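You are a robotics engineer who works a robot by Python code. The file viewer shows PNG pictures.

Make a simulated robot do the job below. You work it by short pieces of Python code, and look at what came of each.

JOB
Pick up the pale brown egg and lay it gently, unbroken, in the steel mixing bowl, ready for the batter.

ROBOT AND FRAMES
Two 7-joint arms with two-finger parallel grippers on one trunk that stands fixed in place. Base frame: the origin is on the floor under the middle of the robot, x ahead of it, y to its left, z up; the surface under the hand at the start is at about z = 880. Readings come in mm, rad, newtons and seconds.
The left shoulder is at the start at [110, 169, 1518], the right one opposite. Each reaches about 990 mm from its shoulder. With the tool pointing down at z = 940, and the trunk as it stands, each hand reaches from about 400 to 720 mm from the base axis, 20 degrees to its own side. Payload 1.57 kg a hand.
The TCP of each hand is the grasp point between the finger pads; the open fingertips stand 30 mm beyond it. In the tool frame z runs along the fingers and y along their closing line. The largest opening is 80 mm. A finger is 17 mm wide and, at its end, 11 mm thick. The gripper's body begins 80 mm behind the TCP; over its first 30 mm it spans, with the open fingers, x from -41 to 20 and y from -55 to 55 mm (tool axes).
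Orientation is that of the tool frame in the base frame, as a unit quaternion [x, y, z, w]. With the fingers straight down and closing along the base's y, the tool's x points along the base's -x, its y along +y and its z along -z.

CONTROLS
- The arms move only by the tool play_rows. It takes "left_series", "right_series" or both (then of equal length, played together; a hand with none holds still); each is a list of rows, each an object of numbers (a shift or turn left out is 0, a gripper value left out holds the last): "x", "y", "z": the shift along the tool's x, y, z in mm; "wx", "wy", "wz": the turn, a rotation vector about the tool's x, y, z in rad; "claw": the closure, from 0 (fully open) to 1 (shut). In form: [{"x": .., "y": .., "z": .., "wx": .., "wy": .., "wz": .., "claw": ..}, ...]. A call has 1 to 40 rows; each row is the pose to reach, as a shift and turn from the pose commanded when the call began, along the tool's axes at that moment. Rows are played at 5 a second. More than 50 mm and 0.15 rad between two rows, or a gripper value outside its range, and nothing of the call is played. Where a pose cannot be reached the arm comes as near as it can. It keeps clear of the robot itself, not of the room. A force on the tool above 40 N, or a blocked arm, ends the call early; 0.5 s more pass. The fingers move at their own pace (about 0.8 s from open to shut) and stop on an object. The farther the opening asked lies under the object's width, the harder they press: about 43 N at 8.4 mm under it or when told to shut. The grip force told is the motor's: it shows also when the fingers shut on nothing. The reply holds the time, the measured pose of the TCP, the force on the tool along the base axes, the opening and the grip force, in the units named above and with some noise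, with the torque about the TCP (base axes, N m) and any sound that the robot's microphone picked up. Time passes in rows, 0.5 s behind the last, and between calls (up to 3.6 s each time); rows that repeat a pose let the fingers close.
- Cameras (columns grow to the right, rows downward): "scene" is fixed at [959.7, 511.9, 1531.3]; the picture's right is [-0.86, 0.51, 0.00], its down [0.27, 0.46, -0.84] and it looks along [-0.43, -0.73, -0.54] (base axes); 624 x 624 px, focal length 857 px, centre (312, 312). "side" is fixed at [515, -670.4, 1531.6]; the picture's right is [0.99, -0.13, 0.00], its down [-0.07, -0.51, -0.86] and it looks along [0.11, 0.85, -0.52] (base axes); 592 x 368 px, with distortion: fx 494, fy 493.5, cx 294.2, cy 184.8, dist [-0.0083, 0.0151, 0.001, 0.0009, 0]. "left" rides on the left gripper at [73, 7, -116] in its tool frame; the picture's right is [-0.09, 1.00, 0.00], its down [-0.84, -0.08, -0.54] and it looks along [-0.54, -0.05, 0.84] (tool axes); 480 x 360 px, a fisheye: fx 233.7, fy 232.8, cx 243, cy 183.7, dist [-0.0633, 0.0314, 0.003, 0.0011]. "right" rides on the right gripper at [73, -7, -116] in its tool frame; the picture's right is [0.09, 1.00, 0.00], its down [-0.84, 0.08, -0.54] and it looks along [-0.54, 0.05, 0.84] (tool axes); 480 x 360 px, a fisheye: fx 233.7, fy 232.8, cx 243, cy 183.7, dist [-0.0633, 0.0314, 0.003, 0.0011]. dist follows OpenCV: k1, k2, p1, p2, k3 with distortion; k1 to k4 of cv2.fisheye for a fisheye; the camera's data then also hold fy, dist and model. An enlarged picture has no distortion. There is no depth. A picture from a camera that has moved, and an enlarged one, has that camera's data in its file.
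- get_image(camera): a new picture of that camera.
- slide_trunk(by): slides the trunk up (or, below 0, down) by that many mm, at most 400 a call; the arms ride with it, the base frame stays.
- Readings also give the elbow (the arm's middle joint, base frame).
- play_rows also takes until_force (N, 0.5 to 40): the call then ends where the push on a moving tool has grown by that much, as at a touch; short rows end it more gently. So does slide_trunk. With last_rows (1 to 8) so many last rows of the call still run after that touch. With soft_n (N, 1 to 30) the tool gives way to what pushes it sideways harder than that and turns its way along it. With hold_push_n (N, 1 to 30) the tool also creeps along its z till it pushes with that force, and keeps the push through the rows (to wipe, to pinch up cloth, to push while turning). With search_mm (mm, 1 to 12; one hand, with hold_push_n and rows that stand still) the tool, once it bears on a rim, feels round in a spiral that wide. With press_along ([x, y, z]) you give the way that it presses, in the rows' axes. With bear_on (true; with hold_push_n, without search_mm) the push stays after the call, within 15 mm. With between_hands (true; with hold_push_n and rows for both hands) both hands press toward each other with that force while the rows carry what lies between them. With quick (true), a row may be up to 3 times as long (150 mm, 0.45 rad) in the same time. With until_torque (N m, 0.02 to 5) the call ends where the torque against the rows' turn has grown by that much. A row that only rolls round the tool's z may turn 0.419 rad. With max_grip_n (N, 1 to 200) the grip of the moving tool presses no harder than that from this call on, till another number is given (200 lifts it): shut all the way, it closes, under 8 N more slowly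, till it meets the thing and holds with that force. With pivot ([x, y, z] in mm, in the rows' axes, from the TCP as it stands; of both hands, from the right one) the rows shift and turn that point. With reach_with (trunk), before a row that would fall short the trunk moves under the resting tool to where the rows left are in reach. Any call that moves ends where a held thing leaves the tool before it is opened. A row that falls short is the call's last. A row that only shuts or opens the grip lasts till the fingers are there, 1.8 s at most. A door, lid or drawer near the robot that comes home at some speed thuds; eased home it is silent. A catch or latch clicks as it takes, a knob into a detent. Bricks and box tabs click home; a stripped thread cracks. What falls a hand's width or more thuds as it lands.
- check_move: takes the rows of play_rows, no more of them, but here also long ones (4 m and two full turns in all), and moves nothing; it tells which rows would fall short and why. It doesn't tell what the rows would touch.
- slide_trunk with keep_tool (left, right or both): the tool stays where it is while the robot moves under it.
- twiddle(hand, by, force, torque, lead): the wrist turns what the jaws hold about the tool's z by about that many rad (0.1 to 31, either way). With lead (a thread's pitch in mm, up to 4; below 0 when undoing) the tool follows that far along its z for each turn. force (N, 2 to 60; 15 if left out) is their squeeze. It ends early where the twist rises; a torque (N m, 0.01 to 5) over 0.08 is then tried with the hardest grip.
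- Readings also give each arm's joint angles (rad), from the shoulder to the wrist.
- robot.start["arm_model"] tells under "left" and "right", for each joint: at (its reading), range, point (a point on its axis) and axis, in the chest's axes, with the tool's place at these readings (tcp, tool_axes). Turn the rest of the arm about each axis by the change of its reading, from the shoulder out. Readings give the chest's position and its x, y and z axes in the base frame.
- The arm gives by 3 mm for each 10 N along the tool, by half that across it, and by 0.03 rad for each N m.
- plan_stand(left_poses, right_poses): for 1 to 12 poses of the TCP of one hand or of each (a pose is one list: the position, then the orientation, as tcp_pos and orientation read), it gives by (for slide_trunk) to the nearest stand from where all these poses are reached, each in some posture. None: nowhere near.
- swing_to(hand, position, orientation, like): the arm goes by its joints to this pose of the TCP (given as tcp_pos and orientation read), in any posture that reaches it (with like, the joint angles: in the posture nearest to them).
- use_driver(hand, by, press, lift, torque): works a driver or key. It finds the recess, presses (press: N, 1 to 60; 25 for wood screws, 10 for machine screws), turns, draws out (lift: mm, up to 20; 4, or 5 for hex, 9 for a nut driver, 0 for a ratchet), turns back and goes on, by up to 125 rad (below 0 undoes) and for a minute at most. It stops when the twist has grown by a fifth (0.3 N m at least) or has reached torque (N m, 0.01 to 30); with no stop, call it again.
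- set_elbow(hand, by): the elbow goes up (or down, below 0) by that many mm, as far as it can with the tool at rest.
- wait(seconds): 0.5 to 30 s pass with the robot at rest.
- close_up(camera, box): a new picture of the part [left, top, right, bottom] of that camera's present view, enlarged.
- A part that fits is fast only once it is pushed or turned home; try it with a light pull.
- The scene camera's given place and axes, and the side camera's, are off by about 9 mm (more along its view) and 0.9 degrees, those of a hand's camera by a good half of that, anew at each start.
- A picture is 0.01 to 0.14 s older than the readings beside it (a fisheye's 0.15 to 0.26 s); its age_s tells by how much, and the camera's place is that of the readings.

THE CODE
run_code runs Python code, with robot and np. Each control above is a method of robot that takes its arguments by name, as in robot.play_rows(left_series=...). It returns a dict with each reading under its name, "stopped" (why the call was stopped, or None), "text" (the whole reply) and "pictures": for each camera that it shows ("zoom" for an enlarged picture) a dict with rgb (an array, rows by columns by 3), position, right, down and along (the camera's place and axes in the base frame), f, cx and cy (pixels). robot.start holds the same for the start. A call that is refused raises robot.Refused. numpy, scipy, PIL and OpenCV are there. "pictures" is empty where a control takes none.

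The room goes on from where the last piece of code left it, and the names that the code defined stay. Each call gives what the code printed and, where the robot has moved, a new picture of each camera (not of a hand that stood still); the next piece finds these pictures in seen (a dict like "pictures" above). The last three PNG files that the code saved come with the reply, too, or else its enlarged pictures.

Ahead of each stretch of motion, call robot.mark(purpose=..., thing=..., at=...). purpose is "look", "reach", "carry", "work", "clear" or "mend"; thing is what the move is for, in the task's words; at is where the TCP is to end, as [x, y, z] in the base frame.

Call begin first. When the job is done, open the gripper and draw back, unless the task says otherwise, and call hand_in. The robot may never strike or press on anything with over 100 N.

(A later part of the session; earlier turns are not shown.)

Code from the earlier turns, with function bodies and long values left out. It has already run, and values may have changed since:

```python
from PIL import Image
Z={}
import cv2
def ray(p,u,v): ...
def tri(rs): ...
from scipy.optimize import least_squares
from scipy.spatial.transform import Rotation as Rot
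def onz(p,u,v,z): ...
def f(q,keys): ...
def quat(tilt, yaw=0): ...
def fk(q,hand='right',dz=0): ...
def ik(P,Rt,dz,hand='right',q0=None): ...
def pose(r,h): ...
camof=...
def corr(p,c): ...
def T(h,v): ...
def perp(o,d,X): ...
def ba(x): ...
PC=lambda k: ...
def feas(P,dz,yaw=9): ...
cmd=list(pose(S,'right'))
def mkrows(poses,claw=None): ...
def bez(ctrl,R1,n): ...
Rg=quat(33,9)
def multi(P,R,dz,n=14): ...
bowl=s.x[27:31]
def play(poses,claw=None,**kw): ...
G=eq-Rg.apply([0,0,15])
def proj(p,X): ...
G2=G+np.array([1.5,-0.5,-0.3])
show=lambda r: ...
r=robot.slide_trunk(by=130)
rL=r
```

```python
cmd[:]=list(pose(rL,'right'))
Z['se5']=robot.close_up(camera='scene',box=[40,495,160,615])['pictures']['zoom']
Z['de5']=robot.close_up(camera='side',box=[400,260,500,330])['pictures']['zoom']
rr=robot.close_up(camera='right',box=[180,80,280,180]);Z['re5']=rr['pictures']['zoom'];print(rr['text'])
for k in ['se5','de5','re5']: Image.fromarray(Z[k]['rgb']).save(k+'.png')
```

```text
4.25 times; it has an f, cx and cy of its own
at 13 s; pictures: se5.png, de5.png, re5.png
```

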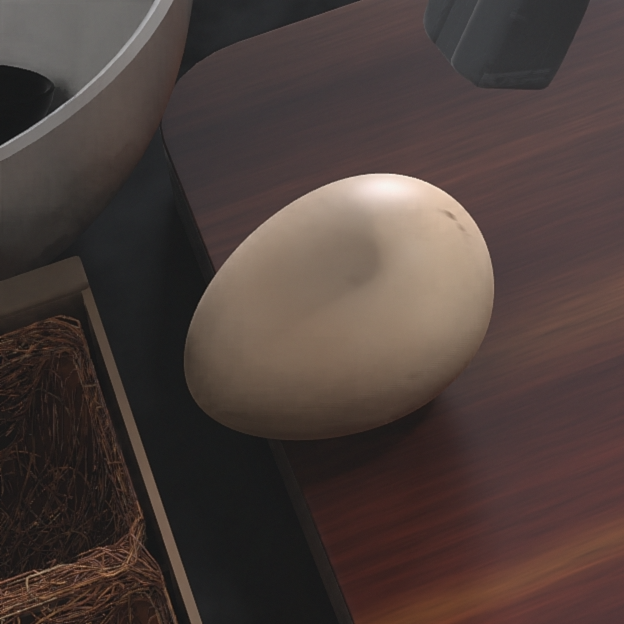

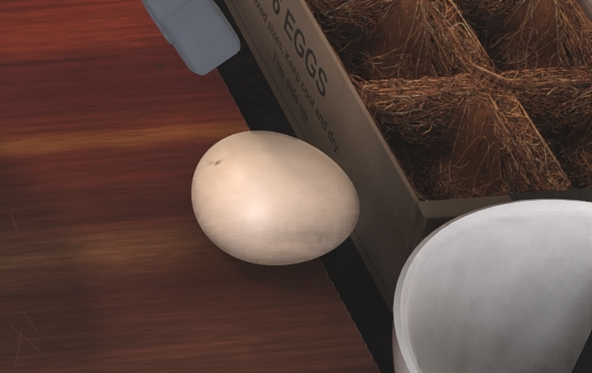

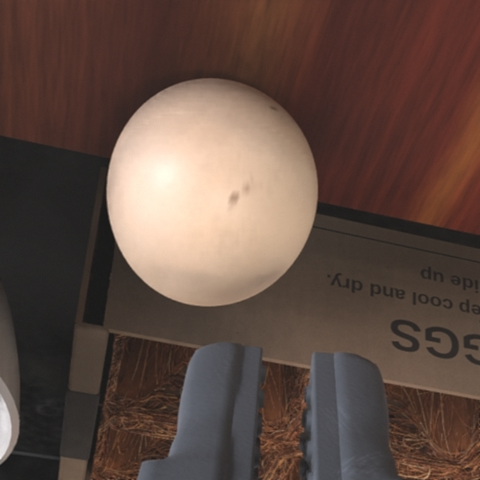

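```python
Z['se6']=robot.close_up(camera='scene',box=[40,495,160,615])['pictures']['zoom']
Z['de6']=robot.close_up(camera='side',box=[400,260,500,330])['pictures']['zoom']
Z['re6']=robot.close_up(camera='right',box=[180,80,280,180])['pictures']['zoom']
Z['le6']=robot.close_up(camera='left',box=[70,185,135,245])['pictures']['zoom']
camof.update({'se6':'scene','de6':'side','re6':'right','le6':'left','se5':'scene','de5':'side','re5':'right','de3':'side','de4':'side'})
def seg(k,c,rad):
    im=Z[k]['rgb'];m=np.full(im.shape[:2],cv2.GC_BGD,np.uint8)
    cv2.circle(m,c,int(rad*1.6),cv2.GC_PR_BGD,-1);cv2.circle(m,c,int(rad*1.05),cv2.GC_PR_FGD,-1);cv2.circle(m,c,int(rad*.85),cv2.GC_FGD,-1)
    cv2.grabCut(np.ascontiguousarray(im),m,None,np.zeros((1,65)),np.zeros((1,65)),4,cv2.GC_INIT_WITH_MASK)
    b=cv2.morphologyEx(((m==1)|(m==3)).astype(np.uint8),cv2.MORPH_OPEN,cv2.getStructuringElement(cv2.MORPH_ELLIPSE,(31,31)))
    cs,_=cv2.findContours(b,cv2.RETR_EXTERNAL,cv2.CHAIN_APPROX_NONE)
    return cv2.convexHull(max(cs,key=cv2.contourArea))[:,0]
c=tuple(int(a) for a in proj(PC('le6'),np.array([863,-62,916.])))
H={'se6':seg('se6',(342,307),122),'de6':seg('de6',(273,198),65),'re6':seg('re6',(212,192),105),'le6':seg('le6',c,42)}
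ims=[]
for k in H:
    im=Z[k]['rgb'].copy();cv2.polylines(im,[H[k]],True,(0,255,0),1);cv=np.zeros((624,624,3),np.uint8);cv[:im.shape[0],:im.shape[1]]=im;ims.append(cv)
Image.fromarray(np.vstack([np.hstack(ims[:2]),np.hstack(ims[2:])])).save('m.png')
print('change',np.abs(Z['se6']['rgb'].astype(int)-Z['se5']['rgb']).mean())
tt,ph=np.meshgrid(np.linspace(0,np.pi,60),np.linspace(0,2*np.pi,72))
def eggpts(x):
    c=x[:3];a,b,k=x[5:8];R=Rot.from_euler('ZY',x[3:5],degrees=True)
    rr=b*np.sin(tt)*(1-k*np.cos(tt))
    return c+R.apply(np.c_[(a*np.cos(tt)).ravel(),(rr*np.cos(ph)).ravel(),(rr*np.sin(ph)).ravel()])
an=np.linspace(0,2*np.pi,24,endpoint=False);DD=np.c_[np.cos(an),np.sin(an)]
def fe(x,H):
    P=eggpts(x);r=[]
    for i,k in enumerate(H):
        p=PC(k);uv=np.array(proj(p,P)).T;sc=((x[:3]-p['position'])@p['along'])/p['f'];off=x[8+2*i:10+2*i]
        r+=list((((uv@DD.T).max(0)-(H[k]@DD.T).max(0)-.5)*sc+DD@off)/0.3)+list(off/(0.7 if k[0]=='r' else 1.5))
    return r
se=least_squares(fe,np.r_[863,-62,916,5,0,28,21,.1,np.zeros(8)],args=(H,),loss='soft_l1');print(se.x,se.cost)
Z['hand']=robot.close_up(camera='side',box=[330,185,480,290])['pictures']['zoom'];camof['hand']='side'
Image.fromarray(Z['hand']['rgb']).resize((1184,746),Image.BICUBIC).save('hand.png')
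```

```text
change 0.7990348660420776
[866.606 -67.441 913.792  -4.675  13.635  28.102  21.228   0.15    0.785  -3.328  -1.829  -1.149  -0.234   1.28   -1.369  -2.342] 59.221086637195825
at 13 s; pictures: m.png, hand.png
```

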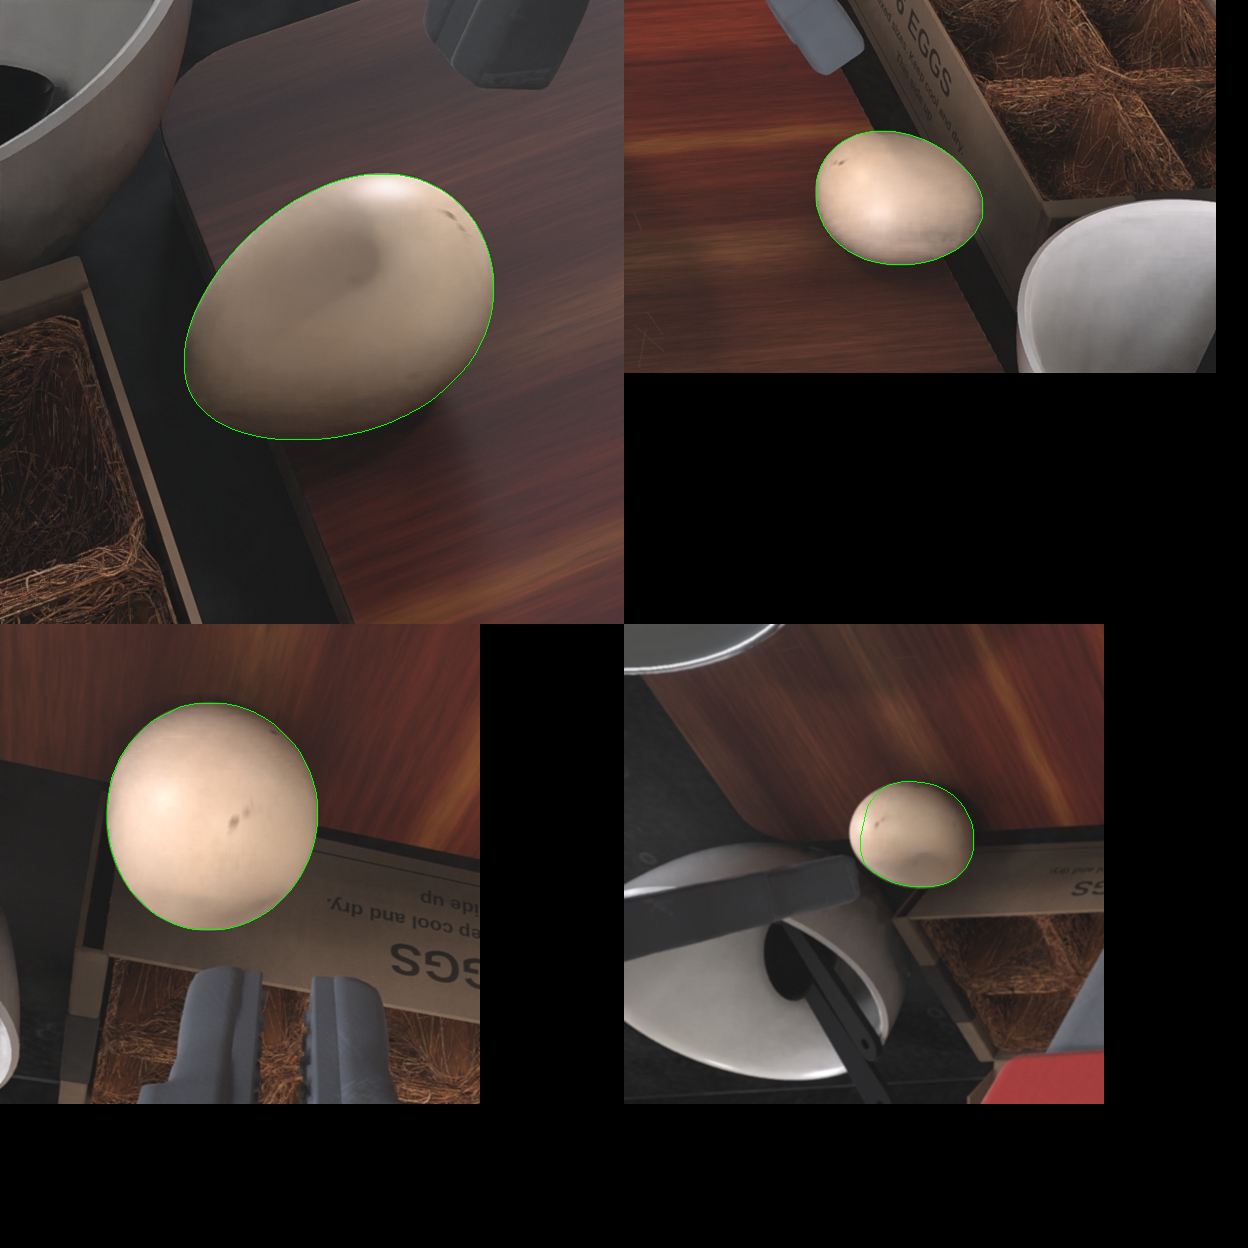

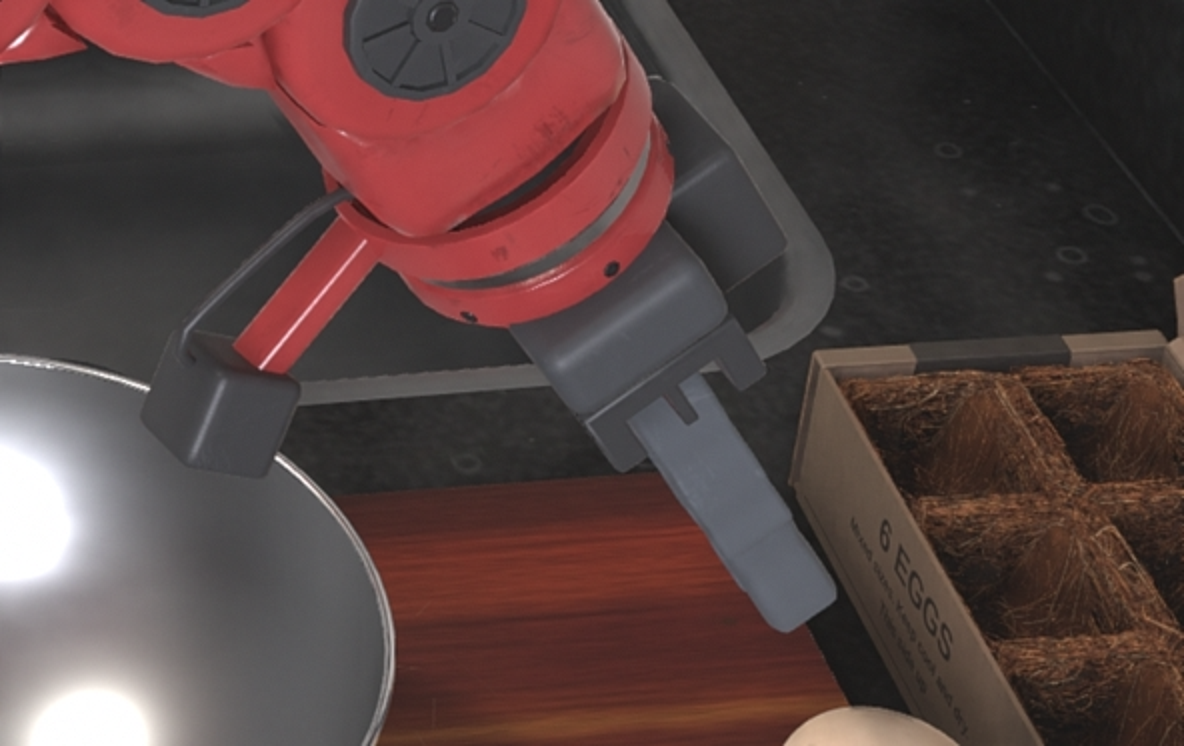

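```python
H3={k:H[k] for k in ['se6','de6','re6']}
H3['le6']=seg('le6',(288,210),54)
se=least_squares(fe,se.x,args=(H3,),loss='soft_l1');print(se.x,se.cost)
EP=eggpts(se.x);print('low',EP[EP[:,2].argmin()],'sides',EP[EP[:,1].argmin()],EP[EP[:,1].argmax()])
print(Z['re6']['position'],Z['re5']['position'],Z['re4']['position'])
print('carton corner',tri([ray(PC('se6'),80,257),ray(PC('de6'),420,202),ray(PC('re6'),78,323),ray(PC('le6'),270,293)]))
wb={'se6':[(0,160),(100,90),(170,0)],'de6':[(394,300),(440,228),(540,200)],'le6':[(30,410),(175,455),(250,425),(220,345)],'le':[(0,357),(140,385),(243,478)]}
sw=least_squares(lambda q:[np.linalg.norm(onz(PC(k),u,v,q[2])[:2]-q[:2])-q[3] for k in wb for u,v in wb[k]],[940,-160,950,70]);print(sw.x,np.round(sw.fun,1))
for z in (890,893,896):
    print(z,onz(PC('se6'),290,440,z),onz(PC('de6'),350,310,z),onz(PC('re6'),400,218,z),onz(PC('re6'),50,147,z),onz(PC('le6'),420,203,z))
# motor box in tool frame
pc,Rc=pose(rL,'right')
for uv in ((788,250),(728,145),(660,78),(727,292),(765,375),(620,470),(668,160),(410,280)):
    o,d=ray(PC('hand'),uv[0]/2,uv[1]/2);o=Rc.inv().apply(o-pc);d=Rc.inv().apply(d)
    print(uv,[np.round(o+d*(y-o[1])/d[1]) for y in (-40,-15,0,15)])
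```

```text
[866.077 -67.753 915.847  -2.939  14.103  28.18   21.233   0.152   0.66   -1.479  -1.713   0.089   0.264   0.105  -0.319  -3.489] 12.673544376694151
low [866.178 -68.208 894.911] sides [863.032 -89.026 917.313] [862.119 -46.07  917.119]
[ 697.5  -83.9 1059.6] [ 697.5  -83.9 1059.6] [ 698.7  -83.7 1060.6]
carton corner (array([901.27 , -90.296, 928.125]), [array([ 1.8, -1.3,  1.2]), array([0.3, 1.7, 1.9]), array([-0.2, -1.3, -0.3]), array([-1.9,  1. , -2.8])])
[ 923.384 -166.76   942.489   61.917] [-1.9 -1.8 -1.3  0.1 -0.4  1.  -2.2  1.1  0.8 -2.9  2.8  2.   2.6]
890 [877.362 -68.897 890.   ] [882.921 -94.485 890.   ] [888.009 -17.966 890.   ] [ 887.915 -103.646  890.   ] [881.396 -28.626 890.   ]
893 [877.767 -66.186 893.   ] [881.21  -97.169 893.   ] [884.605 -19.098 893.   ] [ 884.513 -103.23   893.   ] [879.028 -26.179 893.   ]
896 [878.172 -63.475 896.   ] [879.499 -99.852 896.   ] [881.202 -20.23  896.   ] [ 881.111 -102.813  896.   ] [876.66  -23.732 896.   ]
(788, 250) [array([ -35.,  -40., -109.]), array([-38., -15., -82.]), array([-41.,   0., -66.]), array([-43.,  15., -50.])]
(728, 145) [array([ -35.,  -40., -143.]), array([ -39.,  -15., -118.]), array([ -41.,    0., -103.]), array([-43.,  15., -88.])]
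(660, 78) [array([ -31.,  -40., -169.]), array([ -34.,  -15., -146.]), array([ -36.,    0., -131.]), array([ -38.,   15., -117.])]
(727, 292) [array([ -20.,  -40., -109.]), array([-22., -15., -82.]), array([-24.,   0., -66.]), array([-26.,  15., -50.])]
(765, 375) [array([-17., -40., -81.]), array([-20., -15., -53.]), array([-22.,   0., -36.]), array([-23.,  15., -20.])]
(620, 470) [array([ 20., -40., -82.]), array([ 19., -15., -54.]), array([ 18.,   0., -38.]), array([ 17.,  15., -21.])]
(668, 160) [array([ -23.,  -40., -150.]), array([ -27.,  -15., -125.]), array([ -28.,    0., -110.]), array([-30.,  15., -95.])]
(410, 280) [array([  33.,  -40., -163.]), array([  32.,  -15., -139.]), array([  32.,    0., -125.]), array([  32.,   15., -110.])]
at 13 s; pictures: none, as the robot has not moved
```

```python
def boxd(P,c,h): 
    d=np.abs(P-c)-h;return np.linalg.norm(np.maximum(d,0),axis=1)+np.minimum(d.max(1),0)
def cyld(P,r,z0,z1):
    d=np.c_[np.hypot(P[:,0],P[:,1])-r,np.abs(P[:,2]-(z0+z1)/2)-abs(z1-z0)/2];return np.linalg.norm(np.maximum(d,0),axis=1)+np.minimum(d.max(1),0)
def segd(P,a,b,r):
    a,b=np.array(a,float),np.array(b,float);t=np.clip((P-a)@(b-a)/((b-a)@(b-a)),0,1);return np.linalg.norm(P-a-np.outer(t,b-a),axis=1)-r
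CB=np.array([[0.09,1,0],[-.84,.08,-.54],[-.54,.05,.84]])
th=np.linspace(0,2*np.pi,240)
def ring(x,y,z,r): return np.c_[x+r*np.cos(th),y+r*np.sin(th),z+0*th]
OB={'bowl':np.vstack([ring(bowl[0],bowl[1],bowl[2]-h,np.sqrt(102**2-h*h)) for h in (0,10,20,30,45,60,75,85)]),
'white':ring(923.4,-166.8,942.5,64),'carton':np.c_[np.full(80,901.),np.linspace(-91,60,80),np.full(80,929.)]}
def clear(p,R,op=56,detail=False):
    out={}
    for n,O in OB.items():
        P=R.inv().apply(O-p);Pa=P.copy();Pa[:,1]=np.abs(Pa[:,1])
        d={'fing':boxd(Pa,[0,op/2+7,-25],[8.5,7,55]),'body':boxd(P,[0,0,-100],[20,48,20]),'motor':boxd(P,[-30,0,-100],[11,17,20]),
           'wrist':cyld(P,32,-118,-150),'wrist2':cyld(P,40,-150,-230),'cam':boxd((P-[73,-4,-114])@CB.T,[0,0,-11],[13,13,13]),'brk':segd(P,[30,-3,-140],[70,-7,-128],6)}
        k=min(d,key=lambda k:d[k].min());out[n]=(k,round(float(d[k].min())))
    tips=p+R.apply([[a,b,30] for a in (-8.5,8.5) for b in (-op/2-11,op/2+11)])
    out['tip']=round(float(tips[:,2].min()-895),1)
    return out
print('old',clear(G2,Rg,64))
eq2=np.array([863.0,-67.6,917])
qc=np.array(rL['right_joint angles'])
for flip in (0,-180):
  for yaw in (0,8,16,24,32):
    for t in (39,42,45,48,52):
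        R=quat(t,yaw)*Rot.from_euler('z',flip,degrees=True);p=eq2-R.apply([0,0,14])
        q,e=ik(p+[3,0,0],quat(t,yaw),-240,q0=qc)
        if e<3: print(flip,yaw,t,round(e,1),clear(p,R),np.round(q,2))
```

```text
old {'bowl': ('body', 19), 'white': ('fing', 45), 'carton': ('fing', 55), 'tip': 7.5}
0 0 39 0.0 {'bowl': ('cam', -1), 'white': ('fing', 23), 'carton': ('fing', 29), 'tip': 4.2} [ 0.13  0.46 -0.2   0.17 -0.23 -0.47  0.2 ]
0 0 42 0.0 {'bowl': ('cam', 0), 'white': ('fing', 23), 'carton': ('fing', 28), 'tip': 4.4} [ 0.15  0.43 -0.23  0.22 -0.29 -0.49  0.17]
0 0 45 0.0 {'bowl': ('cam', 1), 'white': ('fing', 23), 'carton': ('fing', 27), 'tip': 4.7} [ 0.14  0.41 -0.23  0.25 -0.32 -0.49  0.14]
0 0 48 0.0 {'bowl': ('cam', -2), 'white': ('fing', 24), 'carton': ('fing', 26), 'tip': 5.0} [ 0.13  0.39 -0.23  0.28 -0.35 -0.49  0.11]
0 0 52 0.0 {'bowl': ('wrist', -6), 'white': ('fing', 24), 'carton': ('fing', 25), 'tip': 5.5} [ 0.12  0.36 -0.23  0.3  -0.36 -0.47  0.07]
0 8 39 0.0 {'bowl': ('cam', -8), 'white': ('fing', 19), 'carton': ('fing', 26), 'tip': 4.2} [ 0.21  0.46 -0.23  0.16 -0.12 -0.46  0.05]
0 8 42 0.0 {'bowl': ('cam', -7), 'white': ('fing', 20), 'carton': ('fing', 25), 'tip': 4.4} [ 0.25  0.43 -0.27  0.21 -0.19 -0.48  0.03]
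0 8 45 0.0 {'bowl': ('cam', -7), 'white': ('fing', 20), 'carton': ('fing', 24), 'tip': 4.7} [ 0.25  0.4  -0.27  0.25 -0.22 -0.48 -0.01]
0 8 48 0.0 {'bowl': ('cam', -7), 'white': ('fing', 21), 'carton': ('fing', 23), 'tip': 5.0} [ 0.24  0.38 -0.27  0.28 -0.24 -0.48 -0.05]
0 8 52 0.0 {'bowl': ('cam', -10), 'white': ('fing', 21), 'carton': ('fing', 22), 'tip': 5.5} [ 0.22  0.36 -0.26  0.31 -0.24 -0.48 -0.09]
0 16 39 0.0 {'bowl': ('cam', -7), 'white': ('fing', 16), 'carton': ('fing', 22), 'tip': 4.2} [ 0.23  0.47 -0.2   0.15  0.03 -0.45 -0.13]
0 16 42 0.0 {'bowl': ('cam', -7), 'white': ('fing', 16), 'carton': ('fing', 22), 'tip': 4.4} [ 0.32  0.45 -0.28  0.18 -0.05 -0.46 -0.12]
0 16 45 0.0 {'bowl': ('cam', -7), 'white': ('fing', 17), 'carton': ('fing', 21), 'tip': 4.7} [ 0.35  0.42 -0.3   0.22 -0.1  -0.47 -0.15]
0 16 48 0.0 {'bowl': ('cam', -7), 'white': ('fing', 17), 'carton': ('fing', 21), 'tip': 5.0} [ 0.34  0.39 -0.3   0.25 -0.11 -0.47 -0.18]
0 16 52 0.0 {'bowl': ('cam', -4), 'white': ('fing', 18), 'carton': ('fing', 19), 'tip': 5.5} [ 0.33  0.36 -0.29  0.29 -0.1  -0.47 -0.23]
0 24 39 1.2 {'bowl': ('cam', 9), 'white': ('fing', 13), 'carton': ('fing', 19), 'tip': 4.2} [ 0.1   0.49 -0.06  0.12  0.24 -0.44 -0.38]
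0 24 42 0.0 {'bowl': ('cam', 8), 'white': ('fing', 13), 'carton': ('fing', 18), 'tip': 4.4} [ 0.3   0.46 -0.21  0.16  0.14 -0.45 -0.31]
0 24 45 0.0 {'bowl': ('cam', 7), 'white': ('fing', 14), 'carton': ('fing', 18), 'tip': 4.7} [ 0.37  0.44 -0.27  0.19  0.09 -0.45 -0.31]
0 24 48 0.0 {'bowl': ('cam', 8), 'white': ('fing', 14), 'carton': ('fing', 17), 'tip': 5.0} [ 0.41  0.41 -0.3   0.21  0.06 -0.45 -0.32]
0 24 52 0.0 {'bowl': ('body', 4), 'white': ('fing', 15), 'carton': ('fing', 16), 'tip': 5.5} [ 0.43  0.38 -0.31  0.25  0.05 -0.45 -0.37]
0 32 42 2.8 {'bowl': ('body', 25), 'white': ('fing', 11), 'carton': ('fing', 14), 'tip': 4.4} [ 0.14  0.48 -0.05  0.12  0.39 -0.43 -0.59]
0 32 45 0.0 {'bowl': ('body', 20), 'white': ('fing', 11), 'carton': ('fing', 14), 'tip': 4.7} [ 0.27  0.46 -0.14  0.15  0.35 -0.44 -0.54]
0 32 48 0.0 {'bowl': ('body', 15), 'white': ('fing', 11), 'carton': ('fing', 14), 'tip': 5.0} [ 0.36  0.44 -0.21  0.18  0.31 -0.44 -0.52]
0 32 52 0.0 {'bowl': ('body', 10), 'white': ('fing', 12), 'carton': ('fing', 13), 'tip': 5.5} [ 0.42  0.41 -0.25  0.2   0.29 -0.43 -0.54]
-180 0 39 0.0 {'bowl': ('motor', 16), 'white': ('fing', 23), 'carton': ('fing', 29), 'tip': 4.2} [ 0.13  0.46 -0.2   0.17 -0.23 -0.47  0.2 ]
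-180 0 42 0.0 {'bowl': ('motor', 9), 'white': ('fing', 23), 'carton': ('fing', 28), 'tip': 4.4} [ 0.15  0.43 -0.23  0.22 -0.29 -0.49  0.17]
-180 0 45 0.0 {'bowl': ('motor', 5), 'white': ('fing', 23), 'carton': ('fing', 27), 'tip': 4.7} [ 0.14  0.41 -0.23  0.25 -0.32 -0.49  0.14]
-180 0 48 0.0 {'bowl': ('motor', 2), 'white': ('fing', 24), 'carton': ('fing', 26), 'tip': 5.0} [ 0.13  0.39 -0.23  0.28 -0.35 -0.49  0.11]
-180 0 52 0.0 {'bowl': ('wrist', -6), 'white': ('fing', 24), 'carton': ('fing', 25), 'tip': 5.5} [ 0.12  0.36 -0.23  0.3  -0.36 -0.47  0.07]
-180 8 39 0.0 {'bowl': ('motor', 16), 'white': ('fing', 19), 'carton': ('fing', 26), 'tip': 4.2} [ 0.21  0.46 -0.23  0.16 -0.12 -0.46  0.05]
-180 8 42 0.0 {'bowl': ('motor', 9), 'white': ('fing', 20), 'carton': ('fing', 25), 'tip': 4.4} [ 0.25  0.43 -0.27  0.21 -0.19 -0.48  0.03]
-180 8 45 0.0 {'bowl': ('motor', 6), 'white': ('fing', 20), 'carton': ('fing', 24), 'tip': 4.7} [ 0.25  0.4  -0.27  0.25 -0.22 -0.48 -0.01]
-180 8 48 0.0 {'bowl': ('motor', 2), 'white': ('fing', 21), 'carton': ('fing', 23), 'tip': 5.0} [ 0.24  0.38 -0.27  0.28 -0.24 -0.48 -0.05]
-180 8 52 0.0 {'bowl': ('wrist', -3), 'white': ('fing', 21), 'carton': ('fing', 22), 'tip': 5.5} [ 0.22  0.36 -0.26  0.31 -0.24 -0.48 -0.09]
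-180 16 39 0.0 {'bowl': ('motor', 19), 'white': ('fing', 16), 'carton': ('fing', 22), 'tip': 4.2} [ 0.23  0.47 -0.2   0.15  0.03 -0.45 -0.13]
-180 16 42 0.0 {'bowl': ('motor', 14), 'white': ('fing', 16), 'carton': ('fing', 22), 'tip': 4.4} [ 0.32  0.45 -0.28  0.18 -0.05 -0.46 -0.12]
-180 16 45 0.0 {'bowl': ('motor', 11), 'white': ('fing', 17), 'carton': ('fing', 21), 'tip': 4.7} [ 0.35  0.42 -0.3   0.22 -0.1  -0.47 -0.15]
-180 16 48 0.0 {'bowl': ('motor', 8), 'white': ('fing', 17), 'carton': ('fing', 21), 'tip': 5.0} [ 0.34  0.39 -0.3   0.25 -0.11 -0.47 -0.18]
-180 16 52 0.0 {'bowl': ('wrist2', 1), 'white': ('fing', 18), 'carton': ('fing', 19), 'tip': 5.5} [ 0.33  0.36 -0.29  0.29 -0.1  -0.47 -0.23]
-180 24 39 1.2 {'bowl': ('motor', 27), 'white': ('fing', 13), 'carton': ('fing', 19), 'tip': 4.2} [ 0.1   0.49 -0.06  0.12  0.24 -0.44 -0.38]
-180 24 42 0.0 {'bowl': ('body', 22), 'white': ('fing', 13), 'carton': ('fing', 18), 'tip': 4.4} [ 0.3   0.46 -0.21  0.16  0.14 -0.45 -0.31]
-180 24 45 0.0 {'bowl': ('body', 16), 'white': ('fing', 14), 'carton': ('fing', 18), 'tip': 4.7} [ 0.37  0.44 -0.27  0.19  0.09 -0.45 -0.31]
-180 24 48 0.0 {'bowl': ('body', 10), 'white': ('fing', 14), 'carton': ('fing', 17), 'tip': 5.0} [ 0.41  0.41 -0.3   0.21  0.06 -0.45 -0.32]
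-180 24 52 0.0 {'bowl': ('body', 4), 'white': ('fing', 15), 'carton': ('fing', 16), 'tip': 5.5} [ 0.43  0.38 -0.31  0.25  0.05 -0.45 -0.37]
-180 32 42 2.8 {'bowl': ('body', 25), 'white': ('fing', 11), 'carton': ('fing', 14), 'tip': 4.4} [ 0.14  0.48 -0.05  0.12  0.39 -0.43 -0.59]
-180 32 45 0.0 {'bowl': ('body', 20), 'white': ('fing', 11), 'carton': ('fing', 14), 'tip': 4.7} [ 0.27  0.46 -0.14  0.15  0.35 -0.44 -0.54]
-180 32 48 0.0 {'bowl': ('body', 15), 'white': ('fing', 11), 'carton': ('fing', 14), 'tip': 5.0} [ 0.36  0.44 -0.21  0.18  0.31 -0.44 -0.52]
-180 32 52 0.0 {'bowl': ('body', 10), 'white': ('fing', 12), 'carton': ('fing', 13), 'tip': 5.5} [ 0.42  0.41 -0.25  0.2   0.29 -0.43 -0.54]
at 13 s; pictures: none, as the robot has not moved
```

```python
def quatf(t,yaw): return quat(t,yaw)*Rot.from_euler('z',-180,degrees=True)
cmd[:]=list(pose(rL,'right'));save=list(cmd)
def rollpath(p1,t1,y1,n):
    out=[]
    for i in range(1,n+1):
        s=0.5*(1-np.cos(np.pi*i/n))/2+0.5*i/n
        out.append((cmd[0]*(1-s)+s*p1,quat(32.8+(t1-32.8)*s,9+(y1-9)*s)*Rot.from_euler('z',-180*s,degrees=True)))
    return out
for yaw in (0,-4):
 for t in (38,40):
  for sl in (110,145):
    R=quatf(t,yaw);Gp=eq2-R.apply([0,0,14]);pre2=Gp+[-20,0,66]
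    a=rollpath(pre2,t,yaw,12)
    b=[(pre2+[0,0,sl*s],R) for s in (.25,.5,.75,1)]+[(pre2*(1-s)+s*(Gp+[2,0,0])+[0,0,sl],R) for s in (.33,.66,1)]
    print(yaw,t,sl,clear(Gp,R),robot.check_move(right_series=mkrows(a+b))['text'])
```

```text
0 38 110 {'bowl': ('motor', 18), 'white': ('fing', 22), 'carton': ('fing', 29), 'tip': 4.2} every row is in reach
0 38 145 {'bowl': ('motor', 18), 'white': ('fing', 22), 'carton': ('fing', 29), 'tip': 4.2} every row is in reach
0 40 110 {'bowl': ('motor', 13), 'white': ('fing', 23), 'carton': ('fing', 28), 'tip': 4.3} every row is in reach
0 40 145 {'bowl': ('motor', 13), 'white': ('fing', 23), 'carton': ('fing', 28), 'tip': 4.3} every row is in reach
-4 38 110 {'bowl': ('motor', 19), 'white': ('fing', 24), 'carton': ('fing', 27), 'tip': 4.2} every row is in reach
-4 38 145 {'bowl': ('motor', 19), 'white': ('fing', 24), 'carton': ('fing', 27), 'tip': 4.2} every row is in reach
-4 40 110 {'bowl': ('motor', 14), 'white': ('fing', 25), 'carton': ('fing', 26), 'tip': 4.3} every row is in reach
-4 40 145 {'bowl': ('motor', 14), 'white': ('fing', 25), 'carton': ('fing', 26), 'tip': 4.3} every row is in reach
at 13 s; pictures: scene, right, side
```

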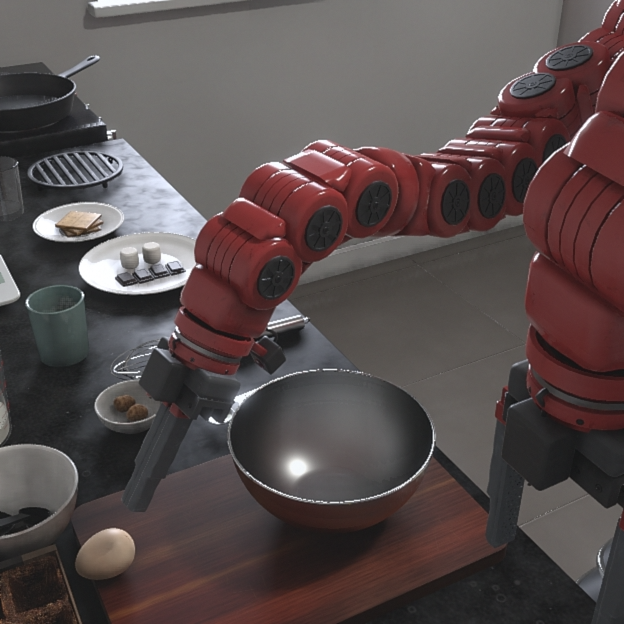

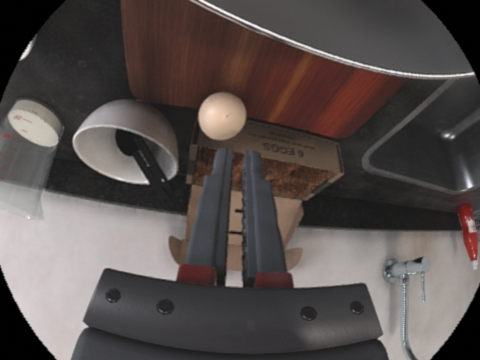

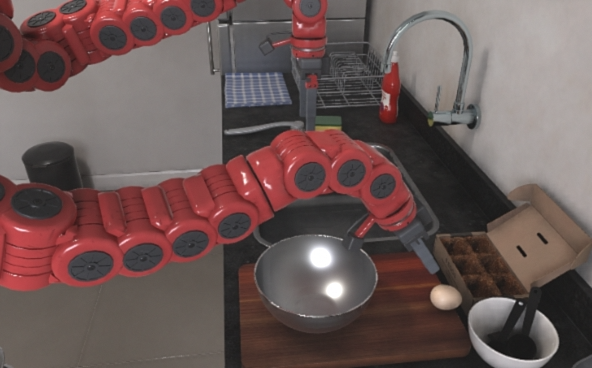

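```python
Rf=quatf(38,-2);Gp=eq2-Rf.apply([0,0,14]);pre2=Gp+[-18,0,56]
a=rollpath(pre2,38,-2,14)
print(min(clear(p,R,62)['bowl'][1] for p,R in a),min(clear(p,R,62)['tip'] for p,R in a))
robot.mark(purpose='mend',thing='pale brown egg',at=list(map(float,Gp)))
r=play(a,claw=np.clip(np.linspace(0.9,0.0,14),0.22,1),max_grip_n=10,quick=True)
if r['stopped'] is None:
    r=robot.slide_trunk(by=-125,keep_tool='right');show(r)
```

```text
35 46.7
time: 16.8
right_tcp_pos: [837.4, -67.5, 985.2]
right_orientation: [0.945, -0.015, 0.327, 0.006]
right_wrist_force: [-1.1, -1.1, -0.6]
right_torque: [0.0, -0.01, 0.02]
right_opening: 62.4
right_grip_force: 0.1
right_joint angles: [0.281, 0.578, -0.342, -0.126, -0.316, -0.202, -2.473]
right_elbow: [511.6, -120.5, 1265.1]
right joints allow a turn about the tool's z of: [5.934, -0.524]
trunk travel left (down, up): [-735.0, 155.0]
chest position: [4.6, 1.1, 1332.4]
chest axes: [[1.0, 0.0, -0.0036], [0.0, 1.0, -0.0006], [0.0036, 0.0006, 1.0]] 
stopped: None
time: 19.2
right_tcp_pos: [836.7, -67.1, 985.1]
right_orientation: [0.945, -0.016, 0.327, 0.007]
right_wrist_force: [0.2, 0.3, 0.2]
right_torque: [-0.01, -0.02, 0.02]
right_opening: 62.4
right_grip_force: 0.1
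right_joint angles: [0.428, 0.66, -0.442, -0.093, -0.021, -0.291, -2.587]
right_elbow: [499.4, -126.6, 1222.1]
trunk travel left (down, up): [-610.0, 280.0]
chest position: [3.7, 0.1, 1211.6]
chest axes: [[1.0, 0.0, -0.0036], [0.0, 1.0, -0.0006], [0.0036, 0.0006, 1.0]] 
stopped: None
at 19 s; pictures: scene, right, left, side
```

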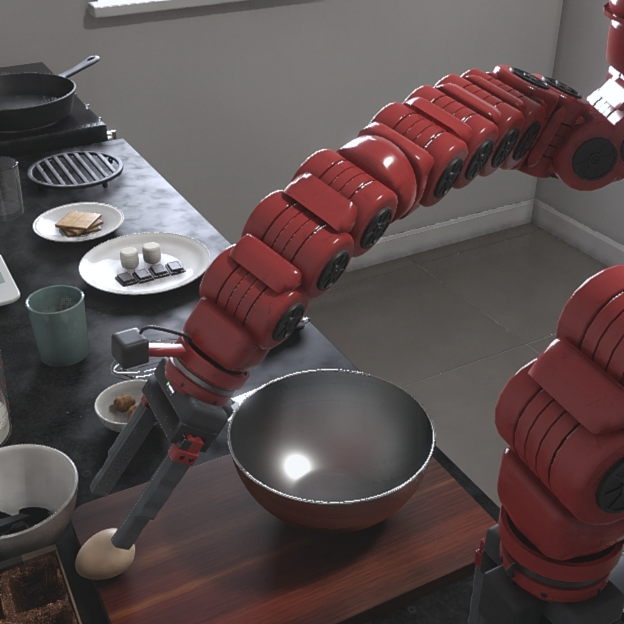

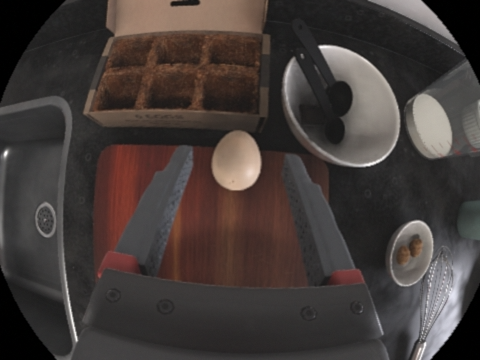

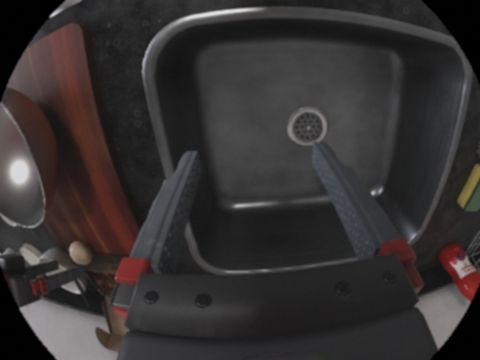

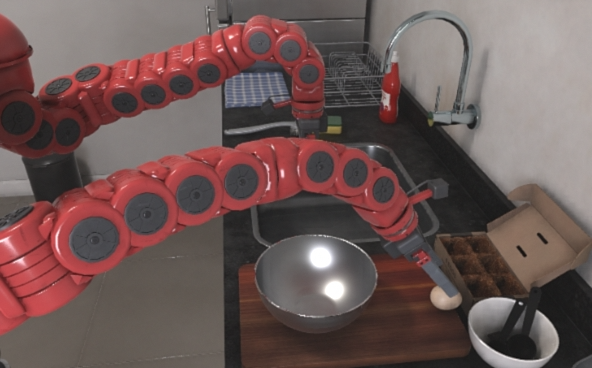

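```python
r3=r
Z['re7']=robot.close_up(camera='right',box=[175,105,300,215])['pictures']['zoom'];camof['re7']='right'
p=PC('re7');c=np.array(proj(p,se.x[:3]));rad=21*p['f']/((se.x[:3]-p['position'])@p['along'])
H4={k:H[k] for k in ['se6','de6','re6']};H4['re7']=seg('re7',tuple(int(a) for a in c),rad)
se2=least_squares(fe,se.x,args=(H4,),loss='soft_l1');print(se2.x,se2.cost)
EP=eggpts(se2.x);print('low',EP[EP[:,2].argmin()],'sides',EP[EP[:,1].argmin()],EP[EP[:,1].argmax()])
im=Z['re7']['rgb'].copy();cv2.polylines(im,[H4['re7']],True,(0,255,0),1)
p3,R3=pose(r3,'right')
for v in ([8,31.2,30],[-8,31.2,30],[8,-31.2,30],[-8,-31.2,30]):
    cv2.circle(im,tuple(int(round(a)) for a in proj(p,p3+R3.apply(v))),2,(255,255,0),1)
Image.fromarray(im).resize((960,960),Image.BICUBIC).save('re7.png')
print(cmd[0],p3,(R3*Rf.inv()).as_rotvec())
print(robot.check_move(right_series=mkrows(bez([Gp],Rf,7)))['text'])
```

```text
[866.325 -68.036 914.963  -3.389  13.927  28.133  21.252   0.154   0.853  -1.992  -1.912  -0.734   0.479   0.707   0.944   1.997] 11.607204982514496
low [866.476 -68.495 894.023] sides [863.112 -89.307 916.424] [861.121 -46.292 916.57 ]
[836.386 -67.299 984.032] [836.7 -67.1 985.1] [-0.003 -0.003  0.   ]
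every row is in reach
at 19 s; pictures: scene, side, re7.png
```

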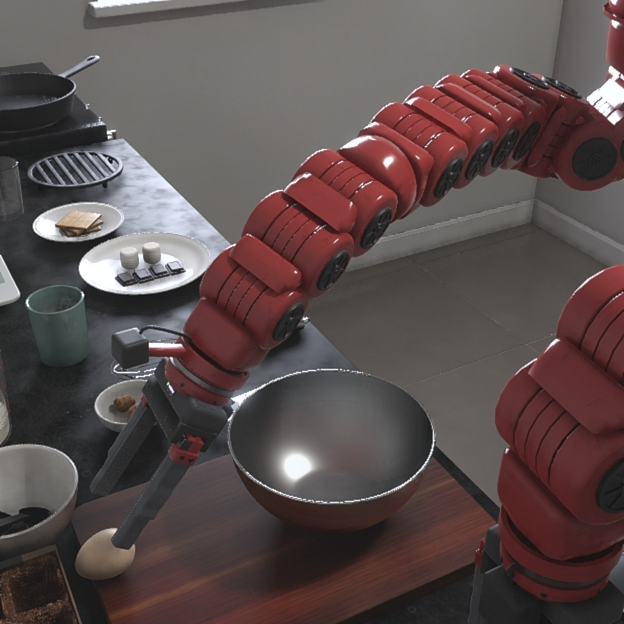

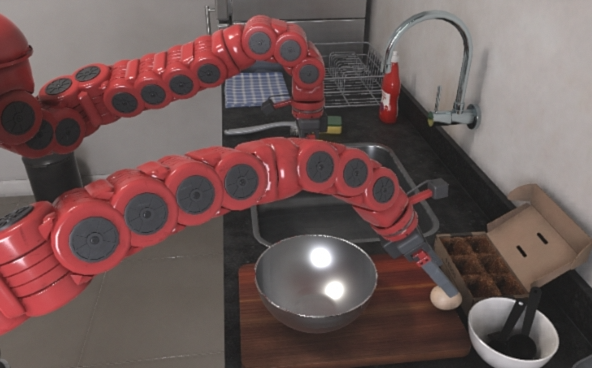

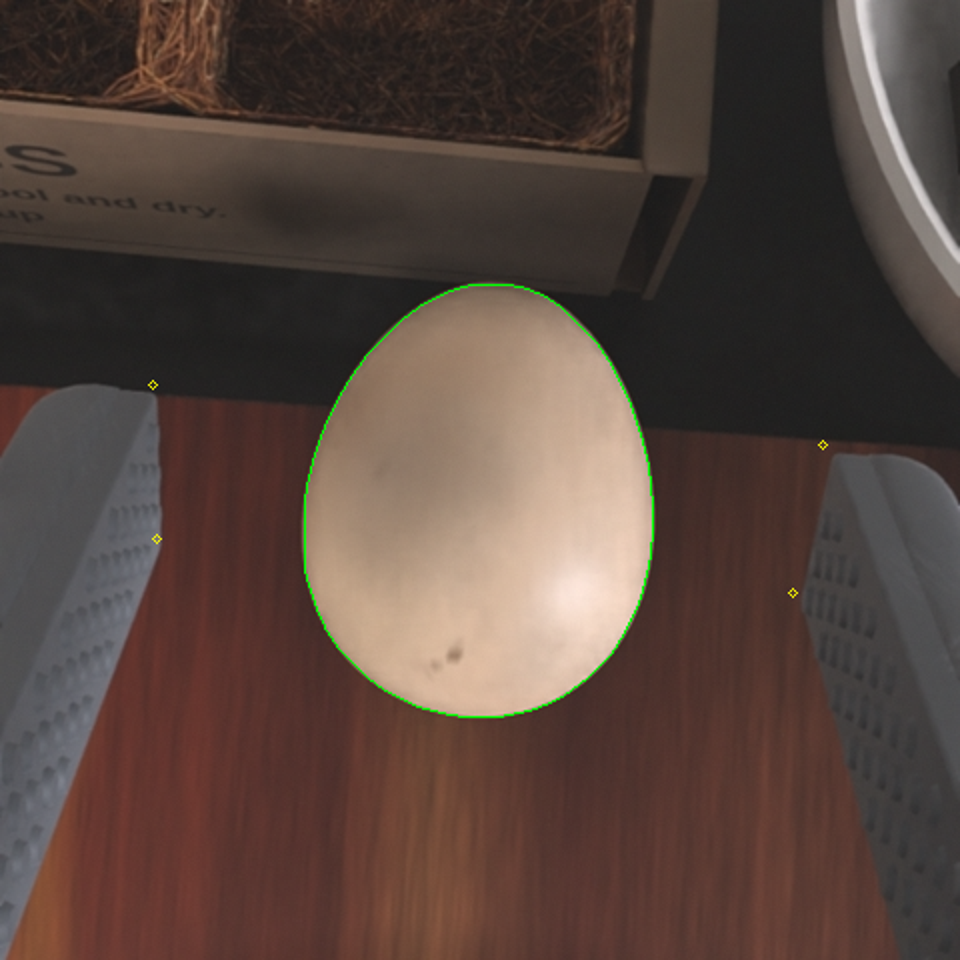

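```python
eq2=np.array([863,-66.7,916.5]);Gp=eq2-Rf.apply([0,0,12.5])
print(clear(Gp,Rf,56))
robot.mark(purpose='mend',thing='pale brown egg',at=list(map(float,Gp)))
r=play(bez([Gp],Rf,7),claw=0.3)
Z['re8']=robot.close_up(camera='right',box=[175,115,300,235])['pictures']['zoom'];camof['re8']='right'
Z['se8']=robot.close_up(camera='scene',box=[40,495,160,615])['pictures']['zoom'];camof['se8']='scene'
p4,R4=pose(r,'right');o=r['right_opening']/2
for k in ['re8','se8']:
    im=Z[k]['rgb'].copy();p=PC(k)
    for v in ([8,o,30],[-8,o,30],[8,-o,30],[-8,-o,30],[0,0,12.5],[0,21.2,12.5],[0,-21.2,12.5]):
        cv2.circle(im,tuple(int(round(a)) for a in proj(p,p4+R4.apply(v))),2,(0,255,0),1)
    Image.fromarray(im).resize((960,960),Image.BICUBIC).save(k+'.png')
```

```text
{'bowl': ('motor', 18), 'white': ('fing', 24), 'carton': ('fing', 28), 'tip': 2.5}
time: 21.0
right_tcp_pos: [855.6, -65.8, 927.3]
right_orientation: [0.945, -0.018, 0.327, 0.006]
right_wrist_force: [-0.3, -0.1, -0.2]
right_torque: [0.03, -0.01, 0.02]
right_opening: 56.8
right_grip_force: 0.0
right_joint angles: [0.283, 0.559, -0.325, -0.031, -0.239, -0.307, -2.635]
right_elbow: [516.4, -125.1, 1155.8]
right joints allow a turn about the tool's z of: [5.934, -0.349]
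trunk travel left (down, up): [-610.0, 280.0]
chest position: [4.1, 2.0, 1208.4]
chest axes: [[1.0, -0.0001, -0.0036], [0.0, 1.0, -0.0006], [0.0036, 0.0006, 1.0]] 
stopped: None
at 21 s; pictures: scene, right, side, re8.png, se8.png
```

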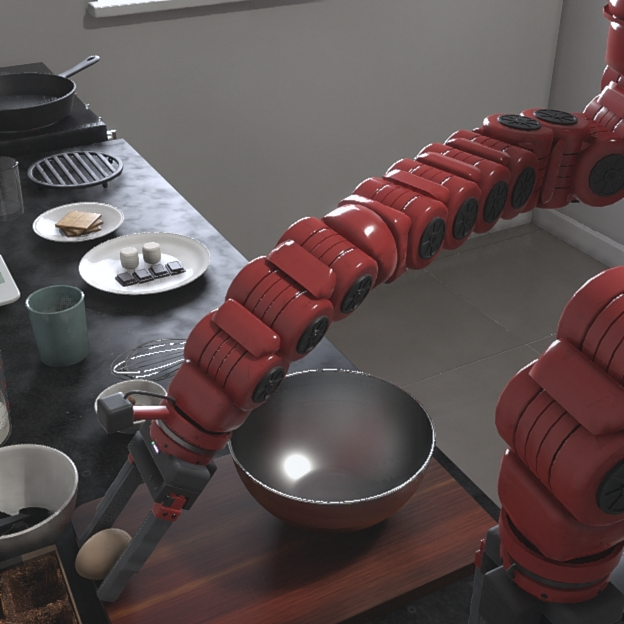

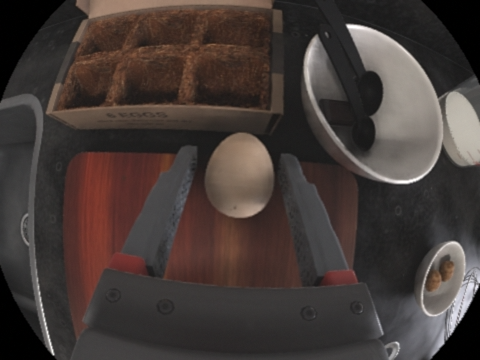

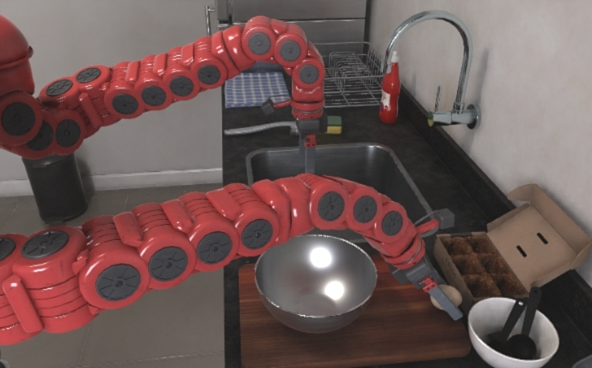

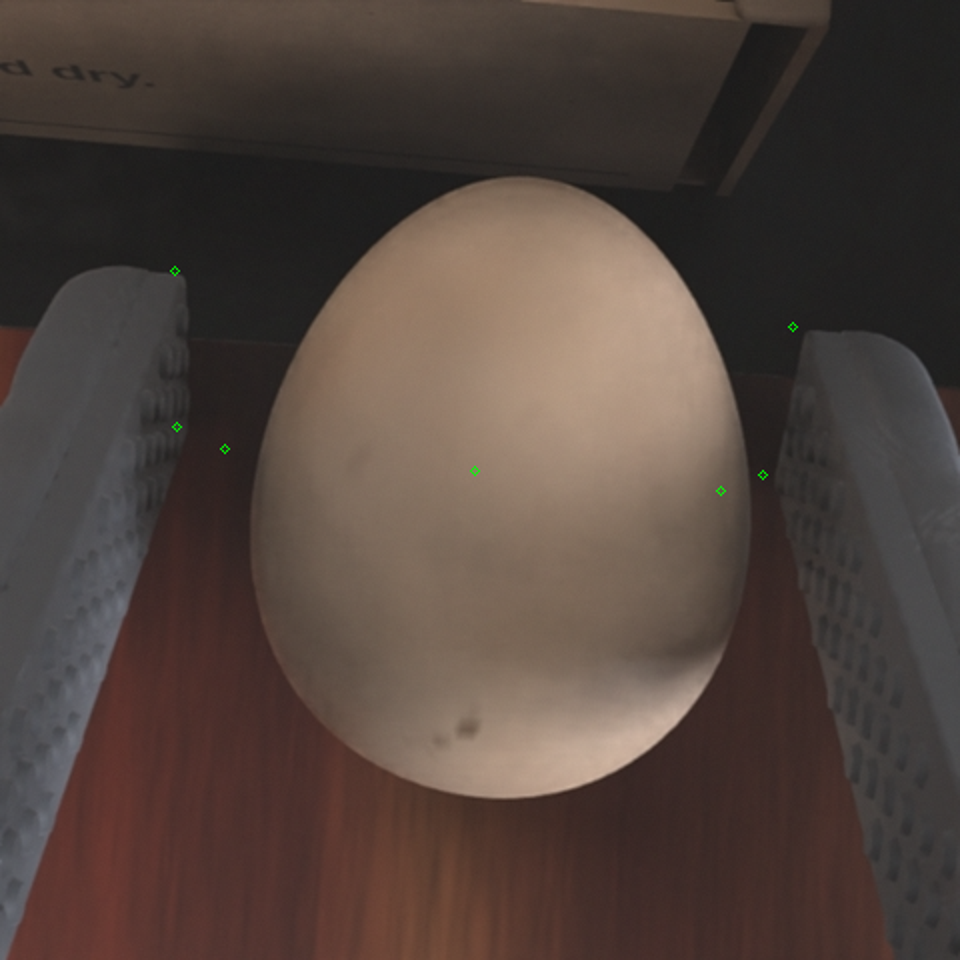

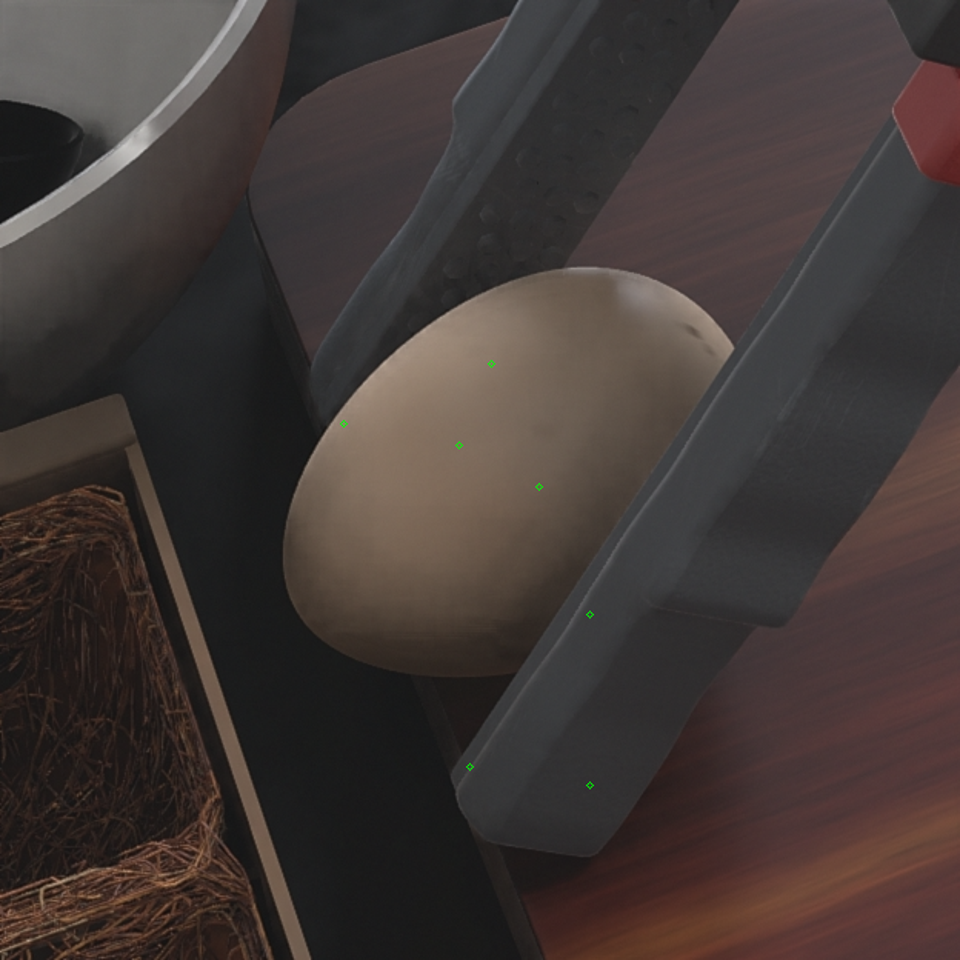

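```python
G3=Gp+np.array([-3.3,-1.4,-0.6])
r=play([(G3,Rf)]*5,claw=1.0,max_grip_n=10);rG=r
Z['re9']=robot.close_up(camera='right',box=[175,115,300,235])['pictures']['zoom'];camof['re9']='right'
```

```text
time: 22.3
right_tcp_pos: [852.8, -66.5, 927.5]
right_orientation: [0.944, -0.017, 0.328, 0.007]
right_wrist_force: [0.0, -0.7, 1.2]
right_mean force: [0.09, -0.09, 0.47]
right_torque: [0.02, -0.04, -0.01]
right_opening: 42.3
right_grip_force: 12.0
right_joint angles: [0.316, 0.564, -0.349, -0.037, -0.243, -0.304, -2.613]
right_elbow: [515.4, -125.7, 1157.5]
right joints allow a turn about the tool's z of: [5.934, -0.349]
trunk travel left (down, up): [-610.0, 280.0]
chest position: [3.9, 2.0, 1208.4]
chest axes: [[1.0, -0.0001, -0.0035], [0.0001, 1.0, -0.0006], [0.0035, 0.0006, 1.0]] 
stopped: None
at 22 s; pictures: scene, right, side, 155_zoom.png
```

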